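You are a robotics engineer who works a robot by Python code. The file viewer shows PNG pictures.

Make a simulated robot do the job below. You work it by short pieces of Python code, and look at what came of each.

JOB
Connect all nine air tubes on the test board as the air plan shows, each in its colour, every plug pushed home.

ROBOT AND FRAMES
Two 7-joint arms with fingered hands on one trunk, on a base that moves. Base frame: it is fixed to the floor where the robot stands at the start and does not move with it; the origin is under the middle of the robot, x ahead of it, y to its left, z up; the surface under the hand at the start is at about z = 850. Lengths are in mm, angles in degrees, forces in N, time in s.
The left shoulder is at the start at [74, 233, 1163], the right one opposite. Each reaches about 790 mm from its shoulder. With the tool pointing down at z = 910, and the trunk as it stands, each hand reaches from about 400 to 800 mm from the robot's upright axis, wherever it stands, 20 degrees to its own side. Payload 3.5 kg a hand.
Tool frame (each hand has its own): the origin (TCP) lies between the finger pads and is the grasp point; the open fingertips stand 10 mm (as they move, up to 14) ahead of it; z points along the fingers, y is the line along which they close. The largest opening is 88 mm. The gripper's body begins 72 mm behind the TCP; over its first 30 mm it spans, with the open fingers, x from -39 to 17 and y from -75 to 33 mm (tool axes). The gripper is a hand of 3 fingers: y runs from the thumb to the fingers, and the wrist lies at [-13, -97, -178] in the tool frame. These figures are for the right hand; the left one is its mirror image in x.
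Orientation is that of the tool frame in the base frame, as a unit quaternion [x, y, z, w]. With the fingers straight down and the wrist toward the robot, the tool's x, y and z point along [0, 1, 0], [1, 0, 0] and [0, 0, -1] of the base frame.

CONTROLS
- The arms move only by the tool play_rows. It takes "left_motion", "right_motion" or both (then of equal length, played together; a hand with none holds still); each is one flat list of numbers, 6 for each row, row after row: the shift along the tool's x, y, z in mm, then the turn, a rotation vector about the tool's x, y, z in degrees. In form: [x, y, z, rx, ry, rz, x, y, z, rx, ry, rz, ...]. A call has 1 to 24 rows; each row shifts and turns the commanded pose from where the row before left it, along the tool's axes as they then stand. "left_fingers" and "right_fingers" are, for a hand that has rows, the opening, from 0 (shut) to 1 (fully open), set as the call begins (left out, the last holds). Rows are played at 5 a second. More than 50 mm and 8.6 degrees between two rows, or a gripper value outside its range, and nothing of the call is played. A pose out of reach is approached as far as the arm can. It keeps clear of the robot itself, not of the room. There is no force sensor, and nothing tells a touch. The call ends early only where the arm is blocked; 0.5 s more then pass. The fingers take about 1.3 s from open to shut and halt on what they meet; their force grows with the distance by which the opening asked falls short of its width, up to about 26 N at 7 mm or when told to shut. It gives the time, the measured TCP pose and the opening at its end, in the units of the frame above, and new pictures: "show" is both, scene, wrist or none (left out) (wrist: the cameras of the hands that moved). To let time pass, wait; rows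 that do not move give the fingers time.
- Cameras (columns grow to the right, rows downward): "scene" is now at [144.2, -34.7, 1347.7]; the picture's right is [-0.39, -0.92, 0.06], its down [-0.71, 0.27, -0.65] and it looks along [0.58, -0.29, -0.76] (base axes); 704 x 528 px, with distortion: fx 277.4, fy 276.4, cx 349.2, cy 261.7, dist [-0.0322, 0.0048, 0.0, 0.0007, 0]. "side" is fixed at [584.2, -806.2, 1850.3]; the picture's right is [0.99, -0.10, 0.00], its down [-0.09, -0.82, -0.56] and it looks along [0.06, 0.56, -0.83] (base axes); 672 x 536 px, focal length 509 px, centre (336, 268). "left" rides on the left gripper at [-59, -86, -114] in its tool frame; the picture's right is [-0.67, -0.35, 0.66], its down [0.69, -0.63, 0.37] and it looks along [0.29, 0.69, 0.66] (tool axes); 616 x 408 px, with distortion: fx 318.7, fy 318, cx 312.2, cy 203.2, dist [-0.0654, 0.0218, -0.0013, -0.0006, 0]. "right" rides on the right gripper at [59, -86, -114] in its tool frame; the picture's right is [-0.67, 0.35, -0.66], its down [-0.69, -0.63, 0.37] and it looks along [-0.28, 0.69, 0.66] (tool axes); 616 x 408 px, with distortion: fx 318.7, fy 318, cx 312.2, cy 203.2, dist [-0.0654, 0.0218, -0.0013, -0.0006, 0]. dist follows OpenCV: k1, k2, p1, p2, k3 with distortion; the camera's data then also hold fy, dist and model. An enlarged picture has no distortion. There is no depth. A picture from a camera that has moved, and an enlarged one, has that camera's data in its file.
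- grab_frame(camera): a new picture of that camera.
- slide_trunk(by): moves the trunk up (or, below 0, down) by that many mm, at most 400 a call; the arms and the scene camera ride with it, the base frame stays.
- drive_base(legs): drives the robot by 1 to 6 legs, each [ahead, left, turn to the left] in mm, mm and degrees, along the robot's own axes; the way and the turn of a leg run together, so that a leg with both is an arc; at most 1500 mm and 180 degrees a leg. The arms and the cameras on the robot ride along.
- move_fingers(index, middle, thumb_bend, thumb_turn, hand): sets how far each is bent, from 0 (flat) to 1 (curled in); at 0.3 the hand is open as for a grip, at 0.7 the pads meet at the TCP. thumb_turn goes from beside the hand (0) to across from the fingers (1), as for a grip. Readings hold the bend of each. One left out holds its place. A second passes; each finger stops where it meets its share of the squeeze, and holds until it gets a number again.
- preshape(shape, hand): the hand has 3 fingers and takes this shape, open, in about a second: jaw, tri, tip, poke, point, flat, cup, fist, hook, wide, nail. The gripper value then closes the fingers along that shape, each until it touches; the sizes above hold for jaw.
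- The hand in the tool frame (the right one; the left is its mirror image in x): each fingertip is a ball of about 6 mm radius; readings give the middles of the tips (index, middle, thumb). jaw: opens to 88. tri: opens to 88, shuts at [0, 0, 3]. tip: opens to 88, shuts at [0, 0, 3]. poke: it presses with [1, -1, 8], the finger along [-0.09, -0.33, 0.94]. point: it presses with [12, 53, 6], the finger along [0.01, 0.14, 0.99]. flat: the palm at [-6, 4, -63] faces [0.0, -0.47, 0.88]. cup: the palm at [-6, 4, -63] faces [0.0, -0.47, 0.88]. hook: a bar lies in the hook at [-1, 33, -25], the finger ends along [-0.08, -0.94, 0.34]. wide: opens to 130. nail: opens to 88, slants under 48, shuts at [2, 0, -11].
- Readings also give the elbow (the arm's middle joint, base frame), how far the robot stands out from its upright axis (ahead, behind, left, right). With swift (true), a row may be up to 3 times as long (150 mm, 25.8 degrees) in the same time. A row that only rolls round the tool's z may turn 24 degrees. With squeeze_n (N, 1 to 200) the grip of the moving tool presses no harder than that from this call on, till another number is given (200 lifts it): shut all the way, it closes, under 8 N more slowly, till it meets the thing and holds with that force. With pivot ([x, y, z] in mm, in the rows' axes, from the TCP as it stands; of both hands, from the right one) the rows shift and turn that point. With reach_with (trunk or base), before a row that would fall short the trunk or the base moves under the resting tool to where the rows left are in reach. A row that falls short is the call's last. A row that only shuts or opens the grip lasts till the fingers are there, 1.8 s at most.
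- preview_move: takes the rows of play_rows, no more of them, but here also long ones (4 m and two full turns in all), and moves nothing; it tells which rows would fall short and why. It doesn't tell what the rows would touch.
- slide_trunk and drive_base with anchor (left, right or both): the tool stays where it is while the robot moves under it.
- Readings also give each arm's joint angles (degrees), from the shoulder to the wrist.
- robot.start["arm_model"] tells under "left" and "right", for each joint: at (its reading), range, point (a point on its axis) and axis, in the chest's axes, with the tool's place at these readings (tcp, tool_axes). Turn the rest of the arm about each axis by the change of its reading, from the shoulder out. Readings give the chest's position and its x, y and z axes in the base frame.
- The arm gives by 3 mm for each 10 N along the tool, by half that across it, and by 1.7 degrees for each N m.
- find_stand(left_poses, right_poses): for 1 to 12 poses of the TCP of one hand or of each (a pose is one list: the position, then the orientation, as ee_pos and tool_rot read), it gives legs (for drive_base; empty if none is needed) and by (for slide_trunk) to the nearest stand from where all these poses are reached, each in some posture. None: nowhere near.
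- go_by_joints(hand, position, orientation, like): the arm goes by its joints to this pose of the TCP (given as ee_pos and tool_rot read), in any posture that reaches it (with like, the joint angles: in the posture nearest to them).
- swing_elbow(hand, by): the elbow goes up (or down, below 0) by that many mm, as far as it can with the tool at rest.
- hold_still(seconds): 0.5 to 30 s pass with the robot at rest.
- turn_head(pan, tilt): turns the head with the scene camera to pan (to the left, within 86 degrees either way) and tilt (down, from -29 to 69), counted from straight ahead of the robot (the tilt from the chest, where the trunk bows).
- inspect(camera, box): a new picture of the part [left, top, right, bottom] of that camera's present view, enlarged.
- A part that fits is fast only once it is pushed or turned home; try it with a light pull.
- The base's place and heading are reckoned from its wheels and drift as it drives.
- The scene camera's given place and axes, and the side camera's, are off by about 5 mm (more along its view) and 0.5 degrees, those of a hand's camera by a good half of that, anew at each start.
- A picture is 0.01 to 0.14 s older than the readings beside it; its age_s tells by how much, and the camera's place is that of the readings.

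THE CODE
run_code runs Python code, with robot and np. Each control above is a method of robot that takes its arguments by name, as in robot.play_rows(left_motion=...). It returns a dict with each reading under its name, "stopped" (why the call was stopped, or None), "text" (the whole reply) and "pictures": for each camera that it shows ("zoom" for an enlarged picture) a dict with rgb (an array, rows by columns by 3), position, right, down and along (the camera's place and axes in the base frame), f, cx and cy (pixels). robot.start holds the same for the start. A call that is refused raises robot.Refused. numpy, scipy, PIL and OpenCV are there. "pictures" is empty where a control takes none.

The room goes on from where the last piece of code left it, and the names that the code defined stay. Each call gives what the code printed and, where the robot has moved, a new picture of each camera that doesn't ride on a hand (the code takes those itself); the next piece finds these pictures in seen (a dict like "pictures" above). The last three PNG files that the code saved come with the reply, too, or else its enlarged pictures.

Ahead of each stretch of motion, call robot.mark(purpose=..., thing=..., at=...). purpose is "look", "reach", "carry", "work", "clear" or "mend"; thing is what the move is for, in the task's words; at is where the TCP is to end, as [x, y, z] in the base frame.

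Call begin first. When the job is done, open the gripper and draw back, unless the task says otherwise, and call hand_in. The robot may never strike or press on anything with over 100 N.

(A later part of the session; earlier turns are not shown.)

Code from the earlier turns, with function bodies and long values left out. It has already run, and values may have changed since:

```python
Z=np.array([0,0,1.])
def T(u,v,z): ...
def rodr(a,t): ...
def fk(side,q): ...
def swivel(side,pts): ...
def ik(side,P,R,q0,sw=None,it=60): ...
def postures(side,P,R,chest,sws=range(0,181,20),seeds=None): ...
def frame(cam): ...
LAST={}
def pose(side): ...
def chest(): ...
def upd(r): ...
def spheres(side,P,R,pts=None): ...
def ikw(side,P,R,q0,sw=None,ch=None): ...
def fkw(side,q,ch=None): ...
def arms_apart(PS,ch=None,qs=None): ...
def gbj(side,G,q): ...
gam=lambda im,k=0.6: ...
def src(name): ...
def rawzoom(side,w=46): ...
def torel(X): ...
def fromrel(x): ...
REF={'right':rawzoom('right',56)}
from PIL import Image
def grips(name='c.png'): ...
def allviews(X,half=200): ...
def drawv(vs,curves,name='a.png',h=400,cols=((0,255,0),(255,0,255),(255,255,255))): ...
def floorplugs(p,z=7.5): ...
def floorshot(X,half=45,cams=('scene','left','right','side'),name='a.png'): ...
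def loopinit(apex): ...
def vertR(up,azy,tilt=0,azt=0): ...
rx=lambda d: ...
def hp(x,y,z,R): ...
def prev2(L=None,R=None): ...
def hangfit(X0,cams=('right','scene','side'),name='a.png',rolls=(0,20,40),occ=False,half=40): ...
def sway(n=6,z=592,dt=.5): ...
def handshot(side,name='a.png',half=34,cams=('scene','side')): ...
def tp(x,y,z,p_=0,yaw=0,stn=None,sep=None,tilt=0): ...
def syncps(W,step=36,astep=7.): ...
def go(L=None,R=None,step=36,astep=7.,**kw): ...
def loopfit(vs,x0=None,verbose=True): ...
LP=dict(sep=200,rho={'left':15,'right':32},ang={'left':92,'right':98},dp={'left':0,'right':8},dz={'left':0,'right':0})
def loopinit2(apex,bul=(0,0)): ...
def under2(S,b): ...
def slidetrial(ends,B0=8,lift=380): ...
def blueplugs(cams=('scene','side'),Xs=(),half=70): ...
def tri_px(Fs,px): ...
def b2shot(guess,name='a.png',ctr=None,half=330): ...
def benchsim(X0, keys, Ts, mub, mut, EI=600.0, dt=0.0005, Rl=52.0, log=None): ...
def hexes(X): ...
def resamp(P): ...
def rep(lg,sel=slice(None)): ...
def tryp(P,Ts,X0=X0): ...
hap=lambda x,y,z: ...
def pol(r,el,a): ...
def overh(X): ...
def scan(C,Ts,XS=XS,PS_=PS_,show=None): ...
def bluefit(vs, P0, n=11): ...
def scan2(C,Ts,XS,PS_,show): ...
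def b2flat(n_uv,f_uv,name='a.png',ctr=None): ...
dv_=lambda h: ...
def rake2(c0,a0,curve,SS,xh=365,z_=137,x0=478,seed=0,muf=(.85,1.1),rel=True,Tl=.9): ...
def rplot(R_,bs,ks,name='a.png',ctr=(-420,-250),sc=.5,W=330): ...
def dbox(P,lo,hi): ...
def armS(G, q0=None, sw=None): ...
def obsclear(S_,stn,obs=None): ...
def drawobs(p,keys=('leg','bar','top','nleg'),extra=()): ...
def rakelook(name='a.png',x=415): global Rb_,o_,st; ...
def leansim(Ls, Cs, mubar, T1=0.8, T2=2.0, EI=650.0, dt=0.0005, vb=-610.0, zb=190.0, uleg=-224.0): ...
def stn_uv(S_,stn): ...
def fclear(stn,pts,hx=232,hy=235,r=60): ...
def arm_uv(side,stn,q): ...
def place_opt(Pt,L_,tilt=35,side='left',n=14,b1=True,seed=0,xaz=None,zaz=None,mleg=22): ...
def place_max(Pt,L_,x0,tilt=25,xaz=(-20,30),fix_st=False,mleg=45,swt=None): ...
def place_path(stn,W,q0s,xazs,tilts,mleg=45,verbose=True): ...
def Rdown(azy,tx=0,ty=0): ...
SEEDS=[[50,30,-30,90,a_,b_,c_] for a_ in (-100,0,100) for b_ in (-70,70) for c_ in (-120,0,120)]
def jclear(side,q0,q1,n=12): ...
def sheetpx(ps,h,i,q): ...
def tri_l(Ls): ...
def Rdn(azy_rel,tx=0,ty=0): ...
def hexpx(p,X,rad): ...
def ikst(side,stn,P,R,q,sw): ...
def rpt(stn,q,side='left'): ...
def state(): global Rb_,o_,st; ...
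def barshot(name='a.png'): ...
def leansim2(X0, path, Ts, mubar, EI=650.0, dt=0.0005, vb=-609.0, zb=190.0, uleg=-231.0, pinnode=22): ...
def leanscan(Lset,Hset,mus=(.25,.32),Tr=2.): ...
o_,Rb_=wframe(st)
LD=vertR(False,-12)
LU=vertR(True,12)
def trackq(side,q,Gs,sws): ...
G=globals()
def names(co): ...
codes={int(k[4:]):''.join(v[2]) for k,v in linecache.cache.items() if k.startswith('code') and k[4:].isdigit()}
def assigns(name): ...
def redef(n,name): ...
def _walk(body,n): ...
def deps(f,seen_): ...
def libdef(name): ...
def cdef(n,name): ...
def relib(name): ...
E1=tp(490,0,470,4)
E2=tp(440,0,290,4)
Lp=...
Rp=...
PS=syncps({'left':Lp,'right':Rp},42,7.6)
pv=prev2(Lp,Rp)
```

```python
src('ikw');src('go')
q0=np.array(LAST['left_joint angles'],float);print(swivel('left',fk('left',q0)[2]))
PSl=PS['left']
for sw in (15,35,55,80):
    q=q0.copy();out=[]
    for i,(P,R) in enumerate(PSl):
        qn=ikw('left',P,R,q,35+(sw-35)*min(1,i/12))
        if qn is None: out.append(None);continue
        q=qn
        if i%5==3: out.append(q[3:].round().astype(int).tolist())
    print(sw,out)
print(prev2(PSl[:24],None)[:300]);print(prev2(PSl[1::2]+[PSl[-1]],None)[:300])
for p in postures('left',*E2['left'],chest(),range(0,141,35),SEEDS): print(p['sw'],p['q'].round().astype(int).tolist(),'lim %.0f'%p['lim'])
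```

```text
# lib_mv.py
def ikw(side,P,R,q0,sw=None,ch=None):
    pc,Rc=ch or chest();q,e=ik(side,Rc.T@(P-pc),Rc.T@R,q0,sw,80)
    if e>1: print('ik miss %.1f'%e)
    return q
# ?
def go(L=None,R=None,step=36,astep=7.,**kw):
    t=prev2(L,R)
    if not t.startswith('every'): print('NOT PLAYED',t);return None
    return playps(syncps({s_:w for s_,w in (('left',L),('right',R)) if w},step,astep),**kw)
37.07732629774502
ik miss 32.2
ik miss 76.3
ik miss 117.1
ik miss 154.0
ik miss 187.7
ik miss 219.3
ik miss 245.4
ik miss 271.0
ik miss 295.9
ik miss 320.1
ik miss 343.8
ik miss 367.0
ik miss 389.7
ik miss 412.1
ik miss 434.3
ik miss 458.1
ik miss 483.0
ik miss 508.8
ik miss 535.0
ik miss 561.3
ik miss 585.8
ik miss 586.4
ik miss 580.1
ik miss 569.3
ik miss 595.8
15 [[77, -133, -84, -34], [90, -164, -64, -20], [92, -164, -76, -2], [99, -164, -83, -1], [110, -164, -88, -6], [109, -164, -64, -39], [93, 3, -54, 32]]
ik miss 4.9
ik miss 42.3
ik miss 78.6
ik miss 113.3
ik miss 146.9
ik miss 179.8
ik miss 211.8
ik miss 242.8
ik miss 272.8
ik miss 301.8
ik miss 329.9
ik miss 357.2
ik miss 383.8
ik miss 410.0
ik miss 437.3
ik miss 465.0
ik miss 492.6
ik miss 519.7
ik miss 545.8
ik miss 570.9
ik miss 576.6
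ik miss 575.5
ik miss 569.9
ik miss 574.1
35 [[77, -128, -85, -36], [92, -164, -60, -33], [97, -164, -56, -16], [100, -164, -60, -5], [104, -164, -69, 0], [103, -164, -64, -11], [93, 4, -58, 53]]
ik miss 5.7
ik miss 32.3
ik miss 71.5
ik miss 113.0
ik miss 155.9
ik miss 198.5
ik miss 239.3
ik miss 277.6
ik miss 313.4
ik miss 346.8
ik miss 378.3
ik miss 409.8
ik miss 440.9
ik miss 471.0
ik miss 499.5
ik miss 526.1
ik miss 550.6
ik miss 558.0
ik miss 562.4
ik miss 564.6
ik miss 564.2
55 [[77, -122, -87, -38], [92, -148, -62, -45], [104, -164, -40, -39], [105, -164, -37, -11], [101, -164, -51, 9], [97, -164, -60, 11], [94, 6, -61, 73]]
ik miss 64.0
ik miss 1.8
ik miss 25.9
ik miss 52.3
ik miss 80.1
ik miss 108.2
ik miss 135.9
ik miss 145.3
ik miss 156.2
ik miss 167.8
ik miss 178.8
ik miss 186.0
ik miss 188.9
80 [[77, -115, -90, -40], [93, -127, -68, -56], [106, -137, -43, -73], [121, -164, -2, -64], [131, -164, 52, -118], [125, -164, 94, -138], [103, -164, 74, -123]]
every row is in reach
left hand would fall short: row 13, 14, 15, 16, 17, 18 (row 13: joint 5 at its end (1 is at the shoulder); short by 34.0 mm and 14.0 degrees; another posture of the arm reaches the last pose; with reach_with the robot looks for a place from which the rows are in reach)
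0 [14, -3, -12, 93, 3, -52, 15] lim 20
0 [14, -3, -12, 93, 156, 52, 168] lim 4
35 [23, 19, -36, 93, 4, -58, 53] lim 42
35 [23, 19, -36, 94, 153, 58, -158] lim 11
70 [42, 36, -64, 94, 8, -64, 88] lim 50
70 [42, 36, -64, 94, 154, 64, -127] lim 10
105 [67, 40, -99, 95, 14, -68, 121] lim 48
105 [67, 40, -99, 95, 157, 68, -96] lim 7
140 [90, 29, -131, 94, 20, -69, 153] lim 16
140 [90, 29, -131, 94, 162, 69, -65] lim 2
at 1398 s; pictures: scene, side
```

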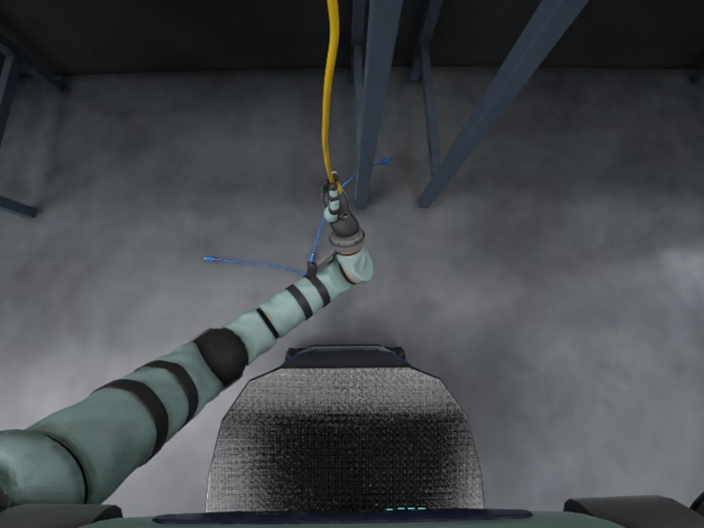

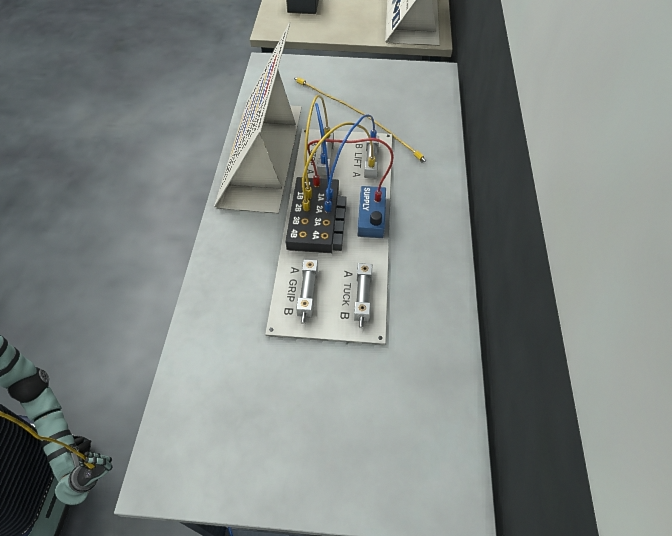

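```python
def rz(d): return rodr(Z,np.radians(d))
def qtrack(side,ps,q0,sw):
    pc,Rc=chest();q=np.array(q0,float);out=[];em=0
    for i,(P,R) in enumerate(ps):
        q,e=ik(side,Rc.T@(P-pc),Rc.T@R,q,sw,80);em=max(em,e);out.append(q)
    return np.array(out),em
for pm,dy in ((25,0),(45,0),(-25,0),(-45,0),(-25,60),(25,60),(0,100)):
    Lp_=[hp(520,40,645,rz(pm*.17)@rx(-170)@LD),hp(520,95+dy*.5,634,rz(pm*.62)@rx(-142)@LD),hp(510,160+dy,605,rz(pm)@rx(-96)@LD),hp(500,150+dy*.6,560,rz(pm*.7)@rx(-45)@LD),E1['left'],E2['left']]
    ps=syncps({'left':Lp_,'right':Rp},42,7.6);Q_,em=qtrack('left',ps['left'],q0,37)
    print(pm,dy,'miss %.0f'%em,Q_[3::5,4:].round().astype(int).tolist(),'apart %.0f'%arms_apart(ps),prev2(Lp_,None)[:70])
```

```text
25 0 miss 575 [[-117, -91, -44], [-138, -60, -67], [-162, -24, -79], [-164, -22, -11], [-164, -49, 2], [-164, -70, 2], [-164, -36, -22]] apart 100 left hand would fall short: row 5, 6 (row 5: joint 3, 7 at its end (1 
45 0 miss 522 [[-112, -97, -46], [-119, -73, -81], [-110, -42, -126], [-42, -22, -172], [18, -47, -172], [34, -74, -172], [27, -75, -172]] apart 100 left hand would fall short: row 5, 6 (row 5: joint 3, 7 at its end (1 
-25 0 miss 575 [[-129, -86, -28], [-164, -76, -9], [-164, -88, 5], [-164, -83, 1], [-164, -78, 0], [-164, -73, 0], [7, -62, 54]] apart 88 left hand would fall short: row 5, 6 (row 5: joint 5 at its end (1 is 
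-45 0 miss 575 [[-130, -87, -22], [-164, -86, 6], [-164, -110, 20], [-164, -104, 11], [-164, -92, 0], [-164, -80, 3], [-164, -42, -22]] apart 88 left hand would fall short: row 5, 6 (row 5: joint 5 at its end (1 is 
-25 60 miss 575 [[-130, -85, -27], [-164, -81, -3], [-164, -97, 9], [-164, -88, 2], [-164, -80, -1], [-164, -73, 0], [7, -62, 54]] apart 88 left hand would fall short: row 5, 6 (row 5: joint 5 at its end (1 is 
25 60 miss 575 [[-118, -91, -43], [-141, -61, -59], [-164, -31, -56], [-164, -32, -14], [-164, -52, 0], [-164, -70, 2], [-164, -36, -22]] apart 100 left hand would fall short: row 5, 6 (row 5: joint 3, 7 at its end (1 
0 100 miss 575 [[-126, -86, -35], [-163, -68, -22], [-164, -70, -9], [-164, -68, -5], [-164, -69, 0], [-164, -64, -9], [4, -58, 55]] apart 88 left hand would fall short: row 5, 6 (row 5: joint 5 at its end (1 is
at 1398 s; pictures: scene, side
```

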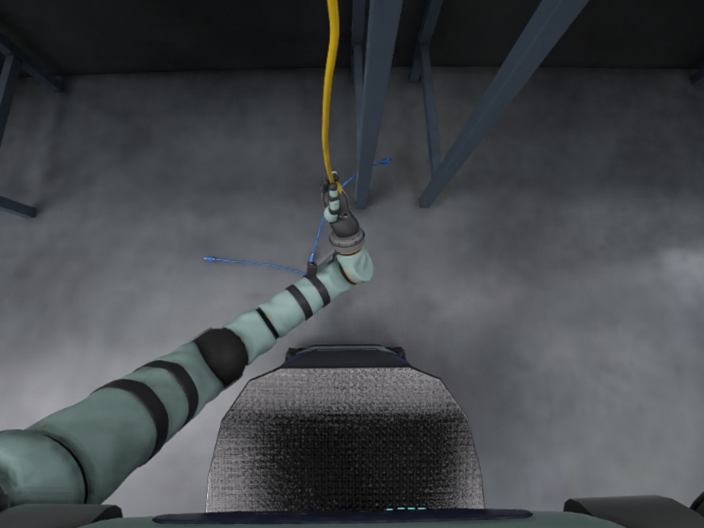

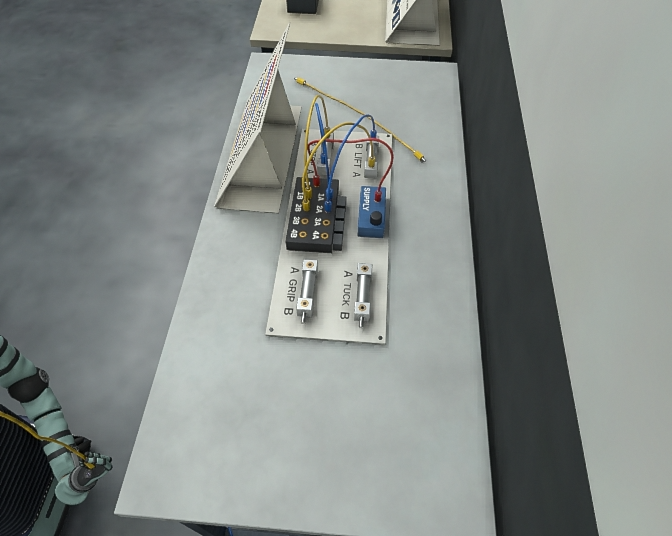

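```python
P,R=pose('left');cands=postures('left',P,LU,chest(),range(0,121,20),SEEDS)
def qtrack2(side,ps,q0):
    pc,Rc=chest();q=np.array(q0,float);out=[];em=0
    for i,(P,R) in enumerate(ps):
        q,e=ik(side,Rc.T@(P-pc),Rc.T@R,q,None,80);em=max(em,e);out.append(q)
    return np.array(out),em
for p in cands:
    Q_,em=qtrack2('left',PSl,p['q']);print(p['sw'],p['q'].round().astype(int).tolist(),'lim %.0f'%p['lim'],'miss %.0f'%em,Q_[3::6,4:].round().astype(int).tolist())
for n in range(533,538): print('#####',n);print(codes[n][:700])
```

```text
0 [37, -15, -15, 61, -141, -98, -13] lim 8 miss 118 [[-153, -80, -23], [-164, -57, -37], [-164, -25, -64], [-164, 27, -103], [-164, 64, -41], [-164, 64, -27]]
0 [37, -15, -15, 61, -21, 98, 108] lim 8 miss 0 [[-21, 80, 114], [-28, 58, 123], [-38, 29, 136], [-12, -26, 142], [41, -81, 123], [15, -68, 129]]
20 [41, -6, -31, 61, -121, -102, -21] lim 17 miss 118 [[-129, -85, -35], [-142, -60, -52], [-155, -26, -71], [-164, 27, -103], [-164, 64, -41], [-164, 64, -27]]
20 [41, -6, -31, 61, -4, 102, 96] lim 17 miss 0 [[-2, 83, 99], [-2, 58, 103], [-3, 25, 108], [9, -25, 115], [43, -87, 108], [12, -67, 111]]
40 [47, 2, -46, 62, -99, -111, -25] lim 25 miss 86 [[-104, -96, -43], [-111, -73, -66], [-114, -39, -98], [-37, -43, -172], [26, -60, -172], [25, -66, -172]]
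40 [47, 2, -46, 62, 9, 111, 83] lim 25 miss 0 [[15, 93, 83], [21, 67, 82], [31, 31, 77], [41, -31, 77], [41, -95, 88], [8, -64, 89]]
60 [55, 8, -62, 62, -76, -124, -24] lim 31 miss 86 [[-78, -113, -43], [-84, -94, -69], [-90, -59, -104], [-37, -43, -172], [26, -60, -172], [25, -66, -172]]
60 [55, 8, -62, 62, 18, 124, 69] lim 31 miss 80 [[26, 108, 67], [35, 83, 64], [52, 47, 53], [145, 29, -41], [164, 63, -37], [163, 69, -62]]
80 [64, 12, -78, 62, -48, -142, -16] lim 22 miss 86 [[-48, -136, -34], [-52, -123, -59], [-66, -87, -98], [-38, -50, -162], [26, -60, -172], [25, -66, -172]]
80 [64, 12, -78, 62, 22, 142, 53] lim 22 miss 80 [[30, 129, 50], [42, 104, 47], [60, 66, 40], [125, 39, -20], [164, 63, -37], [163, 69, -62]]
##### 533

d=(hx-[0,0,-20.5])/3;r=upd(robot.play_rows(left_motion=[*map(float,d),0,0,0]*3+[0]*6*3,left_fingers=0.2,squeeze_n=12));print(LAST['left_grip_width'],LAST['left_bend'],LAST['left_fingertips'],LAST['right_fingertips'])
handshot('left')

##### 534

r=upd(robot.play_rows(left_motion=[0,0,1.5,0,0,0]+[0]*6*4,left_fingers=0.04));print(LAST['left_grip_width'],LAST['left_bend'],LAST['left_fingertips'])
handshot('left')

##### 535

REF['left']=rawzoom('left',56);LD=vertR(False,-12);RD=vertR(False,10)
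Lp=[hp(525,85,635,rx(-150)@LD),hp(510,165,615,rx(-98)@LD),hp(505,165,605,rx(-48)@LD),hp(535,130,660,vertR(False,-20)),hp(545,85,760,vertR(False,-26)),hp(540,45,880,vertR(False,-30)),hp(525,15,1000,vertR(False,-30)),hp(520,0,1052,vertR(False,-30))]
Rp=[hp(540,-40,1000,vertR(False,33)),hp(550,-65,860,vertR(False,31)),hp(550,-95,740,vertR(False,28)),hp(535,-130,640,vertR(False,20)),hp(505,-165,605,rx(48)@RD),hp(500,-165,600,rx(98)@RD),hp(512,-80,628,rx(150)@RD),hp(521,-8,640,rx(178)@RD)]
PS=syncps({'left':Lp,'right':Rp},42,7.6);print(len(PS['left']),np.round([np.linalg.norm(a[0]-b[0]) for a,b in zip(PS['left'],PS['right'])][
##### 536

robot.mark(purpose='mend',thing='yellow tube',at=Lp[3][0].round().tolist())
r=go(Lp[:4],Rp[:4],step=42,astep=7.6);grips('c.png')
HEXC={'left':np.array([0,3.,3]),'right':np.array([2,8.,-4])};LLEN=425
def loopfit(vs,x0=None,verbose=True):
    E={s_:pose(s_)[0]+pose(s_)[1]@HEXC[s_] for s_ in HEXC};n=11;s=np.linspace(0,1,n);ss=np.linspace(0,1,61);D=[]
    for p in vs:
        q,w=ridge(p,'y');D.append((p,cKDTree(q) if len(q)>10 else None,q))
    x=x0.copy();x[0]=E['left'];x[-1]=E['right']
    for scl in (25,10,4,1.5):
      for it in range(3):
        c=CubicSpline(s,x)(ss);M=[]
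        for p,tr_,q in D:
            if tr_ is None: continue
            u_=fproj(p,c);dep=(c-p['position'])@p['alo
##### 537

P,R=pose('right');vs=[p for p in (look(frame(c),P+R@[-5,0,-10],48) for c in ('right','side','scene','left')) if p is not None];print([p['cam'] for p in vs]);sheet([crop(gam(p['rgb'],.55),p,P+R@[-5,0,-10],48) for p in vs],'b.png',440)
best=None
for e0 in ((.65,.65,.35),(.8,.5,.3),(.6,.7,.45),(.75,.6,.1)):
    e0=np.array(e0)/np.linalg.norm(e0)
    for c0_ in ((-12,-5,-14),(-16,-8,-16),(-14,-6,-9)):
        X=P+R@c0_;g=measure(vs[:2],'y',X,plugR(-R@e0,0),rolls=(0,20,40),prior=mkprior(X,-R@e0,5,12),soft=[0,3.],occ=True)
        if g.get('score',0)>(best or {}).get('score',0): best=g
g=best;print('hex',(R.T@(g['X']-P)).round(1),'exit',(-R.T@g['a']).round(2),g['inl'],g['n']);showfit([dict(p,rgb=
at 1398 s; pictures: none, as the robot has not moved
```

```python
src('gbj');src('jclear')
GL=hp(522,135,625,LU);qa=ikw('left',*GL,LAST['left_joint angles'],35);qL=ikw('left',*GL,[47,2,-46,62,9,111,83],32);print(qa.round(),qL.round())
print(jclear('left',qa,qL,8).tolist())
for f in np.linspace(0,1,9): print(torel(fkw('left',qa+(qL-qa)*f,chest())[0]).round(),end=' ')
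```

```text
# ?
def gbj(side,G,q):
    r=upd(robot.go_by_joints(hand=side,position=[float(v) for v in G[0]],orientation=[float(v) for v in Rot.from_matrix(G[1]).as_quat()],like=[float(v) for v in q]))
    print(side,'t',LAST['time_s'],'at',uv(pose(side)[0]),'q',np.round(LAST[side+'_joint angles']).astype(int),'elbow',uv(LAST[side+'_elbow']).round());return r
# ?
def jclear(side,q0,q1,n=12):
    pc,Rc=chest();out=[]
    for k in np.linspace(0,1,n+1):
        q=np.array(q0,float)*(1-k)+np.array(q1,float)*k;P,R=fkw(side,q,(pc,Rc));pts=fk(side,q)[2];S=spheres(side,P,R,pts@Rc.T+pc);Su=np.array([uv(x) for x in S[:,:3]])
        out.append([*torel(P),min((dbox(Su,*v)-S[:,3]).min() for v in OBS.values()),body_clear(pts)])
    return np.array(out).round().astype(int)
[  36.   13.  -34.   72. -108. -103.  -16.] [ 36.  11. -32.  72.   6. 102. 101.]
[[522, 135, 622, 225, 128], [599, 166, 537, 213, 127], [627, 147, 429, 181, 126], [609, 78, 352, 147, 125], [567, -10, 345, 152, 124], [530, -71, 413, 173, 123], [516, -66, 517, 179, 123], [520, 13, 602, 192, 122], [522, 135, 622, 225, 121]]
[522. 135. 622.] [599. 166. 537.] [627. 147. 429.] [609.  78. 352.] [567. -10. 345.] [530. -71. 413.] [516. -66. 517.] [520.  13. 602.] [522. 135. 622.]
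at 1398 s; pictures: none, as the robot has not moved
```

```python
TH=np.array([fromrel([517,16-40*(z-575)/480,z]) for z in np.arange(575,1050,15)])
def jtube(side,q0,q1,n=14):
    pc,Rc=chest();m=[]
    for k in np.linspace(0,1,n+1):
        q=np.array(q0,float)*(1-k)+np.array(q1,float)*k;P,R=fkw(side,q,(pc,Rc));S=spheres(side,P,R,fk(side,q)[2]@Rc.T+pc);m.append((np.linalg.norm(S[:,None,:3]-TH[None],axis=2)-S[:,3:4]).min())
    return np.round(m).astype(int).tolist()
for y1,y2,z2,an in ((135,260,590,-180),(135,230,580,-140),(135,240,580,-100),(150,250,560,-120)):
    G1=hp(522,y1,625,LU);qa=ikw('left',*G1,LAST['left_joint angles'],35);G2=hp(505,y2,z2,rx(an)@LD);qL=ikw('left',*G2,[36,11,-32,80,10,60,90],32)
    print(y1,y2,an,qL.round().tolist(),jtube('left',qa,qL),jclear('left',qa,qL,8)[:,2:].min(0))
```

```text
135 260 -180 [28.0, 19.0, -20.0, 70.0, 2.0, 105.0, 117.0] [94, 112, 129, 146, 158, 167, 174, 176, 164, 139, 113, 86, 93, 156, 219] [313 178 128]
135 230 -140 [24.0, 24.0, -10.0, 71.0, -24.0, 91.0, 116.0] [94, 116, 136, 157, 174, 188, 201, 212, 216, 203, 184, 166, 150, 163, 214] [308 217 128]
135 240 -100 [16.0, 32.0, 6.0, 89.0, -51.0, 70.0, 131.0] [94, 117, 139, 161, 182, 201, 218, 235, 249, 251, 245, 241, 223, 214, 231] [373 225 128]
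150 250 -120 [22.0, 28.0, -1.0, 71.0, -39.0, 87.0, 119.0] [107, 129, 151, 175, 194, 212, 228, 243, 255, 249, 237, 226, 211, 208, 239] [318 227 131]
at 1398 s; pictures: none, as the robot has not moved
```

```python
robot.mark(purpose='mend',thing='yellow tube',at=fromrel([522,135,630]).round().tolist())
upd(robot.play_rows(left_motion=[0.]*6*4,left_fingers=.3));upd(robot.play_rows(left_motion=[0.]*6*3,left_fingers=.75))
Image.fromarray(gam(frame('left')['rgb'],.7)).save('a.png')
P,R=pose('left');g=hangfit(P+R@[0,0,-20],cams=('left','scene'),occ=True,half=34,name='b.png');hx=R.T@(g['X']-P);print(hx.round(1),LAST['left_grip_width'])
if g['inl']>.6 and np.abs(hx[:2]).max()<14:
    r=go([hp(522,135,628,LU)],None,step=20)
    qa=np.array(LAST['left_joint angles'],float);G2=hp(505,230,580,rx(-140)@LD);qL=ikw('left',*G2,[24,24,-10,71,-24,91,116],32)
    try: gbj('left',G2,qL)
    except robot.Refused as e:
        print('refused',e);qm=qa+(qL-qa)*.42;gbj('left',fkw('left',qm,chest()),qm);gbj('left',G2,qL)
```

```text
plug rel [518.9  18.  620.4] axis [-0.1   0.04 -0.99] inl 0.88 n 40 [[0.0, 0.0], [-1.6, -0.4]]
[ -0.7   3.2 -21.5] 63.7
left 9 rows t 1408.0 tcp rel [521.5 137.9 626.6] miss [-0.2  2.9  1.6] 0.6 deg grip 63.7 q [  38   17  -40   75 -101 -105  -19] elbow [241. 285. 571.]
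left t 1412.4 at [-495.09 -321.71  577.8 ] q [ 24  26 -12  72 -20  91 114] elbow [-826. -201.  584.]
at 1413 s; pictures: scene, side, a.png, b.png
```

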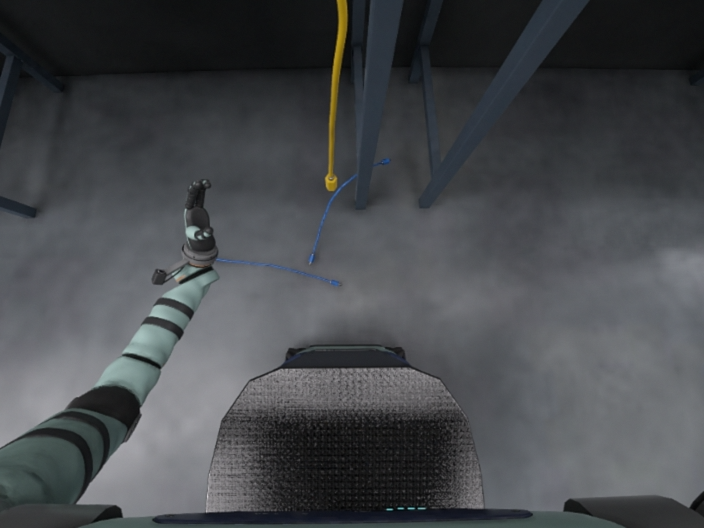

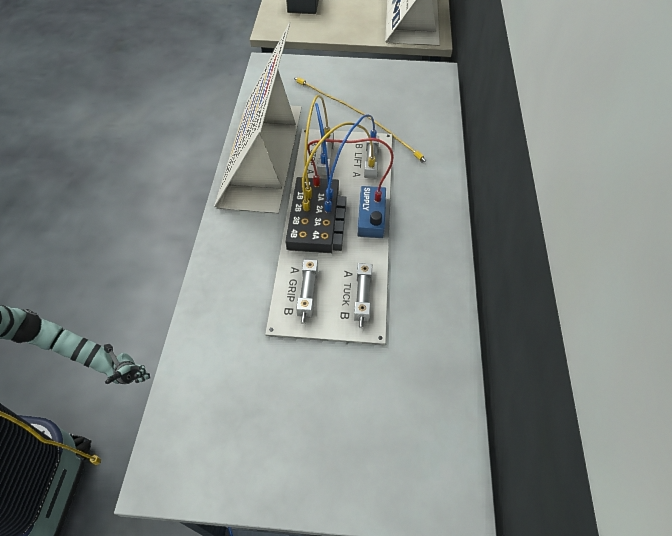

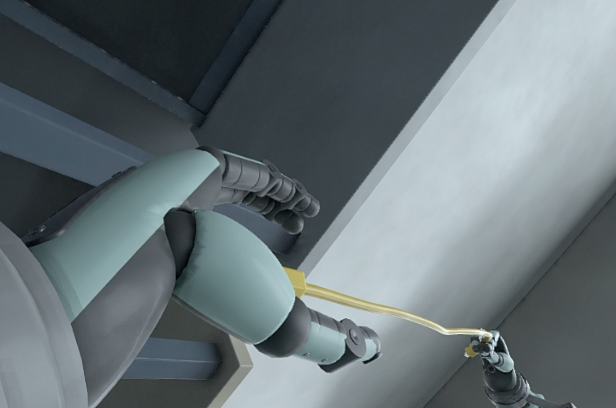

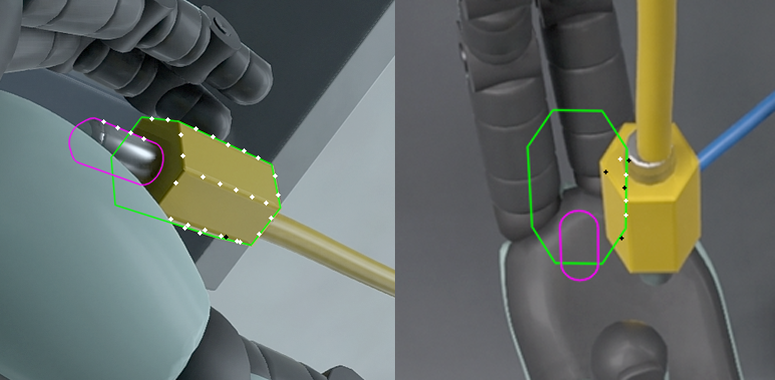

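```python
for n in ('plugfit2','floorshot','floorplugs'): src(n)
upd(robot.hold_still(seconds=15));sw_=sway(6,z=620,dt=.5)
o=floorshot(T(-505,-480,12),85,('scene',),'a.png');pl=floorplugs(o['scene'],z=10)
```

```text
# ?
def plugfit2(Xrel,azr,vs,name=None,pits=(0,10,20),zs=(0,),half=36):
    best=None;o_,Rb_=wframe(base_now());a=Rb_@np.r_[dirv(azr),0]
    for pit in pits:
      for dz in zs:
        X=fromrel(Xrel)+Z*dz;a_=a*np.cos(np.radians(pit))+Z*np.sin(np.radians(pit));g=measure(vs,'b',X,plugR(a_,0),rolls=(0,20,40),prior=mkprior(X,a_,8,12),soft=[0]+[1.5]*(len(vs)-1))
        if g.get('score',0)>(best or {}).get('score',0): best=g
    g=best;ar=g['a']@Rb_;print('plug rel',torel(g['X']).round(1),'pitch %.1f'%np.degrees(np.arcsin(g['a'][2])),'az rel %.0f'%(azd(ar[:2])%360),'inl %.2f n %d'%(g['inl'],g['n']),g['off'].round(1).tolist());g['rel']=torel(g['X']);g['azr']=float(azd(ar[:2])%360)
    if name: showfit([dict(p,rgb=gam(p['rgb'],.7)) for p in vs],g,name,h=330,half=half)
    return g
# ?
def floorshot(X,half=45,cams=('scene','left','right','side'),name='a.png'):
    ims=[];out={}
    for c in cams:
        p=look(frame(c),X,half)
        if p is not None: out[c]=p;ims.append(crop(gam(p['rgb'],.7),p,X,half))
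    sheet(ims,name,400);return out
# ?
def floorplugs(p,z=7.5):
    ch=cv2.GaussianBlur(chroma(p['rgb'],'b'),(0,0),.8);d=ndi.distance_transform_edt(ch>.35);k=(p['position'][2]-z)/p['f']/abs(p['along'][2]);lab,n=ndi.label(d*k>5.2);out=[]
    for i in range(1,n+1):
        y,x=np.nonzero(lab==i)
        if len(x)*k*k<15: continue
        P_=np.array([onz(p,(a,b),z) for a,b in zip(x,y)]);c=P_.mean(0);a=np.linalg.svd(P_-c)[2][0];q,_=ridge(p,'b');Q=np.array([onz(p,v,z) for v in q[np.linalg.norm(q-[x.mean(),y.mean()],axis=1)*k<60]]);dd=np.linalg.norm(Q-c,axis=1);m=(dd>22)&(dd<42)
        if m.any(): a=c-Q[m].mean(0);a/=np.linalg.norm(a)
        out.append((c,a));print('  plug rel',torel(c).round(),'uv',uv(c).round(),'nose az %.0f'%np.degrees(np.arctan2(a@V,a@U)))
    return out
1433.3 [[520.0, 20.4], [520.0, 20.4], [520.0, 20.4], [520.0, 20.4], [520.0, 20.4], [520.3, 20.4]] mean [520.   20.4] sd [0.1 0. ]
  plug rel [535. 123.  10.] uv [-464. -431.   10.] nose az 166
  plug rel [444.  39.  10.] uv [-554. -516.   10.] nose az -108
at 1433 s; pictures: scene, side, a.png
```

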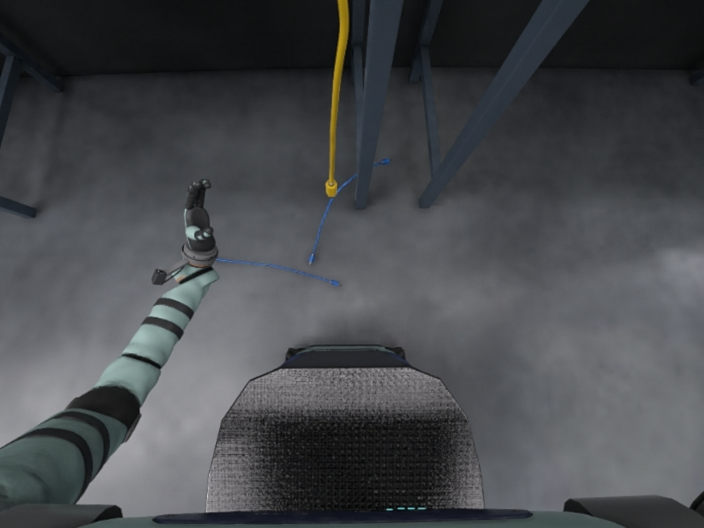

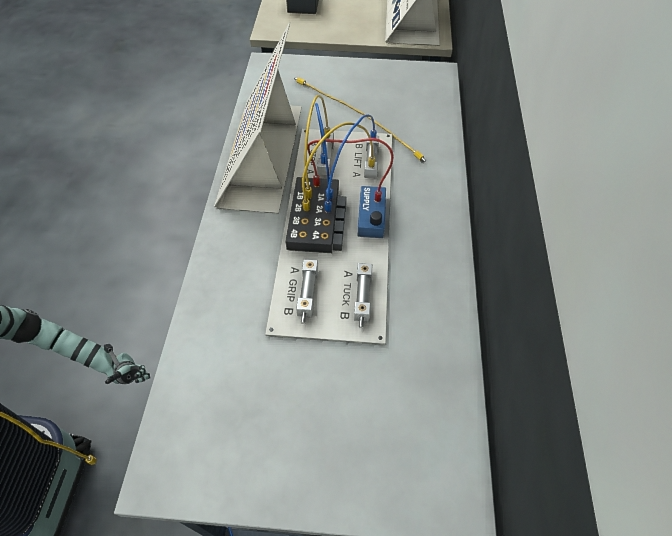

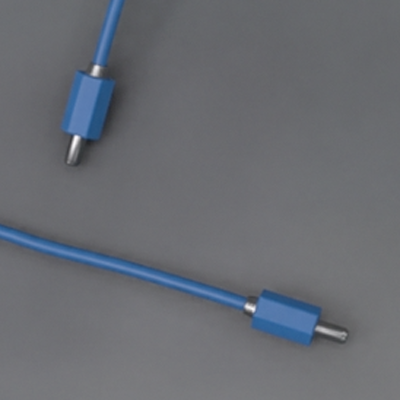

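```python
G_=hp(516,16.5,644,LU);robot.mark(purpose='mend',thing='yellow tube',at=G_[0].round().tolist())
r=go([hp(512,180,595,rx(-165)@LD),hp(517,110,625,LU),hp(516,60,640,LU),G_],None,step=24)
if r:
    P,R=pose('left');g=hangfit(P+R@[0,0,-20],cams=('left','scene'),occ=True,half=34);hx=R.T@(g['X']-P);print(hx.round(1))
    PS=syncps({'left':Lp,'right':Rp},42,7.6);print(prev2(Lp,Rp))
```

```text
left 15 rows t 1437.3 tcp rel [516.   17.  640.8] miss [ 0.   0.5 -0.2] 0.5 deg grip 64.1 q [ 43  -2 -38  62   2 106  89] elbow [246. 182. 575.]
plug rel [516.2  17.3 621.7] axis [-0.08  0.03 -1.  ] inl 0.78 n 60 [[0.0, 0.0], [-0.5, 0.1]]
[ -0.2   0.3 -19.1]
every row is in reach
at 1437 s; pictures: scene, side, a.png
```

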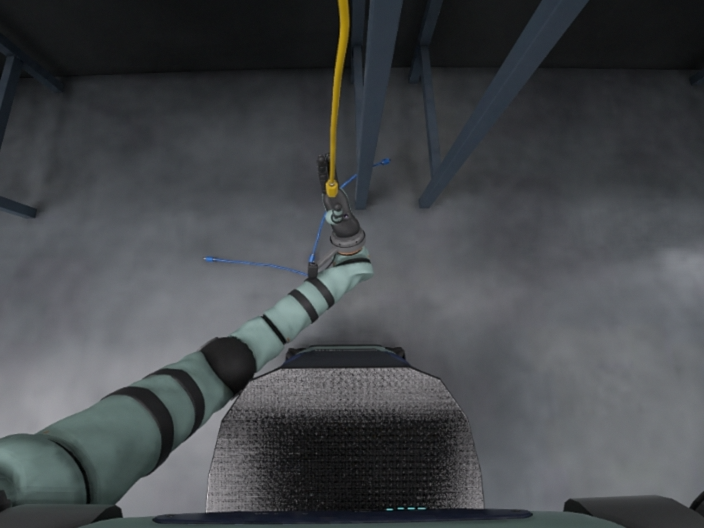

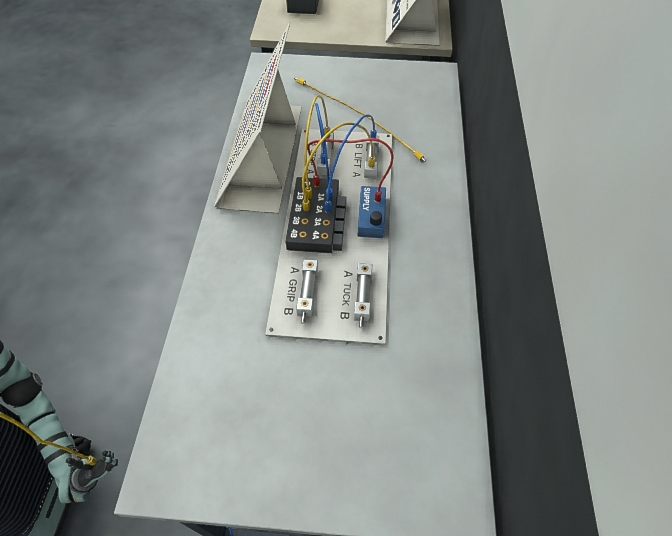

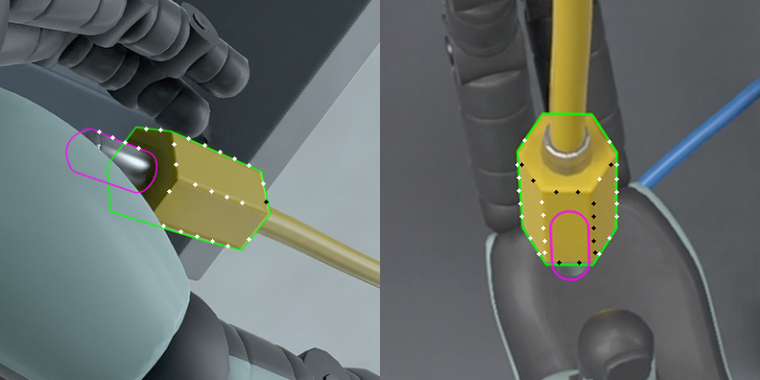

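```python
r=upd(robot.play_rows(left_motion=[-0.3,0.3,1.7,0,0,0]+[0]*6*4,left_fingers=0.3,squeeze_n=8))
r=upd(robot.play_rows(left_motion=[0.]*6*9,left_fingers=0.0,squeeze_n=5));upd(robot.hold_still(seconds=1))
handshot('left');grips('c.png')
```

```text
left 0.0 [0.7, 0.7, 0.7, 1.0] [[-6.3, 2.4, 3.4], [6.4, 3.7, 5.0], [1.3, -8.5, 3.3]]
right 0.2 [0.71, 0.71, 0.7, 1.0] [[7.1, -2.2, 2.3], [-6.2, -0.3, 3.2], [0.0, -0.2, 2.9]]
at 1443 s; pictures: scene, side, a.png, c.png
```

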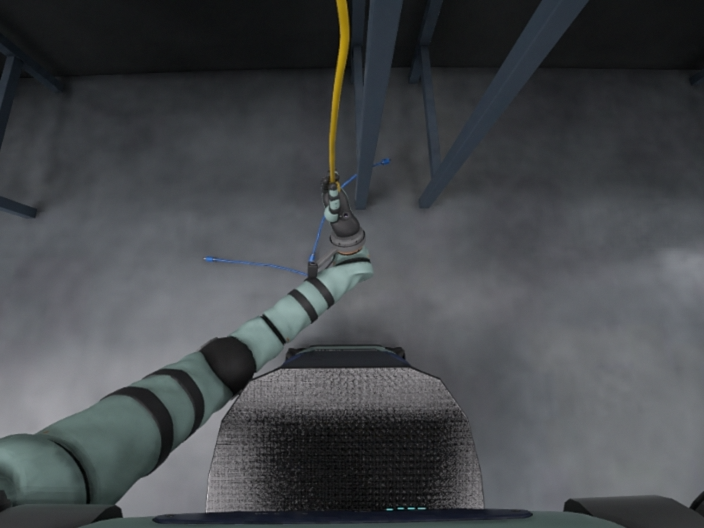

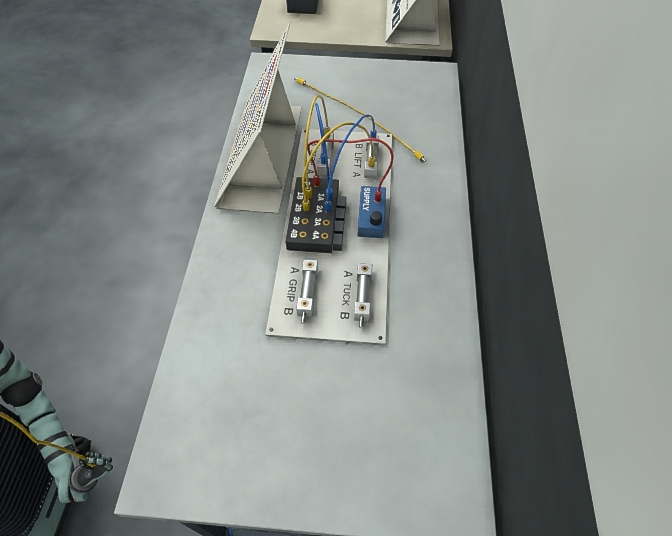

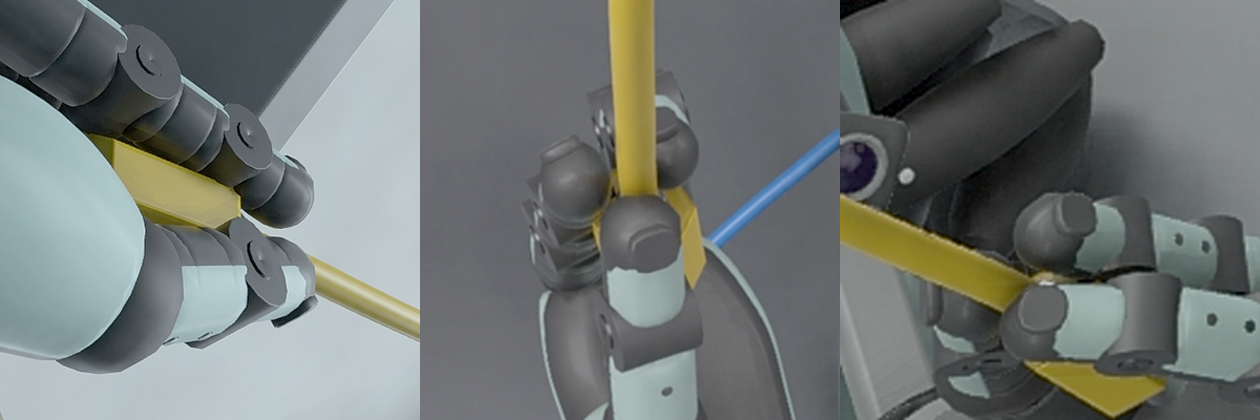

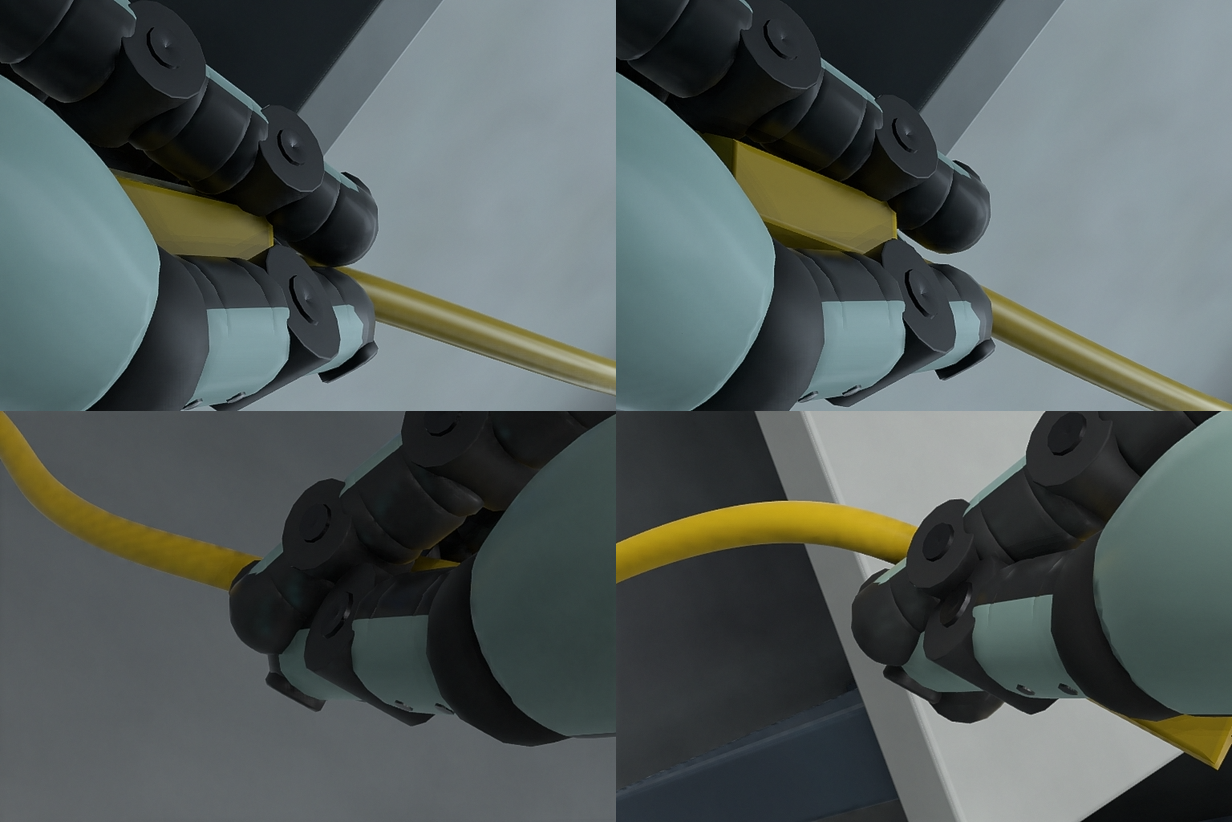

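```python
REF['left']=rawzoom('left',56)
robot.mark(purpose='mend',thing='blue tube on the floor',at=fromrel([440,0,290]).round().tolist())
r=go(Lp,Rp,step=40,astep=7.4);grips('c.png')
if r: vs=allviews(fromrel([440,0,200]),190);LC,LX=loopfit(vs,loopinit(fromrel([445,5,130])));drawv(vs,[LC],'a.png')
```

```text
left 35 rows t 1452.1 tcp rel [443.6 100.4 290.7] miss [ 3.4  0.2 -2.3] 0.3 deg grip 0.0 q [ 51  39 -77  95  10 -65 100] elbow [300. 374. 624.]
right 35 rows t 1452.1 tcp rel [439.  -98.9 292.3] miss [-1.5  0.8 -0.6] 0.3 deg grip 0.2 q [ 45  36 -61  92  30 -61  55] elbow [ 274. -365.  611.]
left 0.0 [0.71, 0.7, 0.7, 1.0] [[-6.8, -0.1, 3.3], [6.4, 3.7, 5.0], [0.0, -9.0, 3.4]]
right 0.2 [0.72, 0.71, 0.7, 1.0] [[7.2, -2.7, 1.4], [-6.2, -0.3, 3.2], [0.8, 0.8, 2.6]]
loop (robot frame): [[445, 100, 288], [425, 93, 218], [410, 60, 155], [401, 31, 136], [397, -4, 131], [402, -37, 141], [409, -62, 165], [432, -71, 230], [447, -90, 292]] lowest [397.   3. 131.] len 432 seen [26, 21, 22, 29]
at 1452 s; pictures: scene, side, c.png, a.png
```

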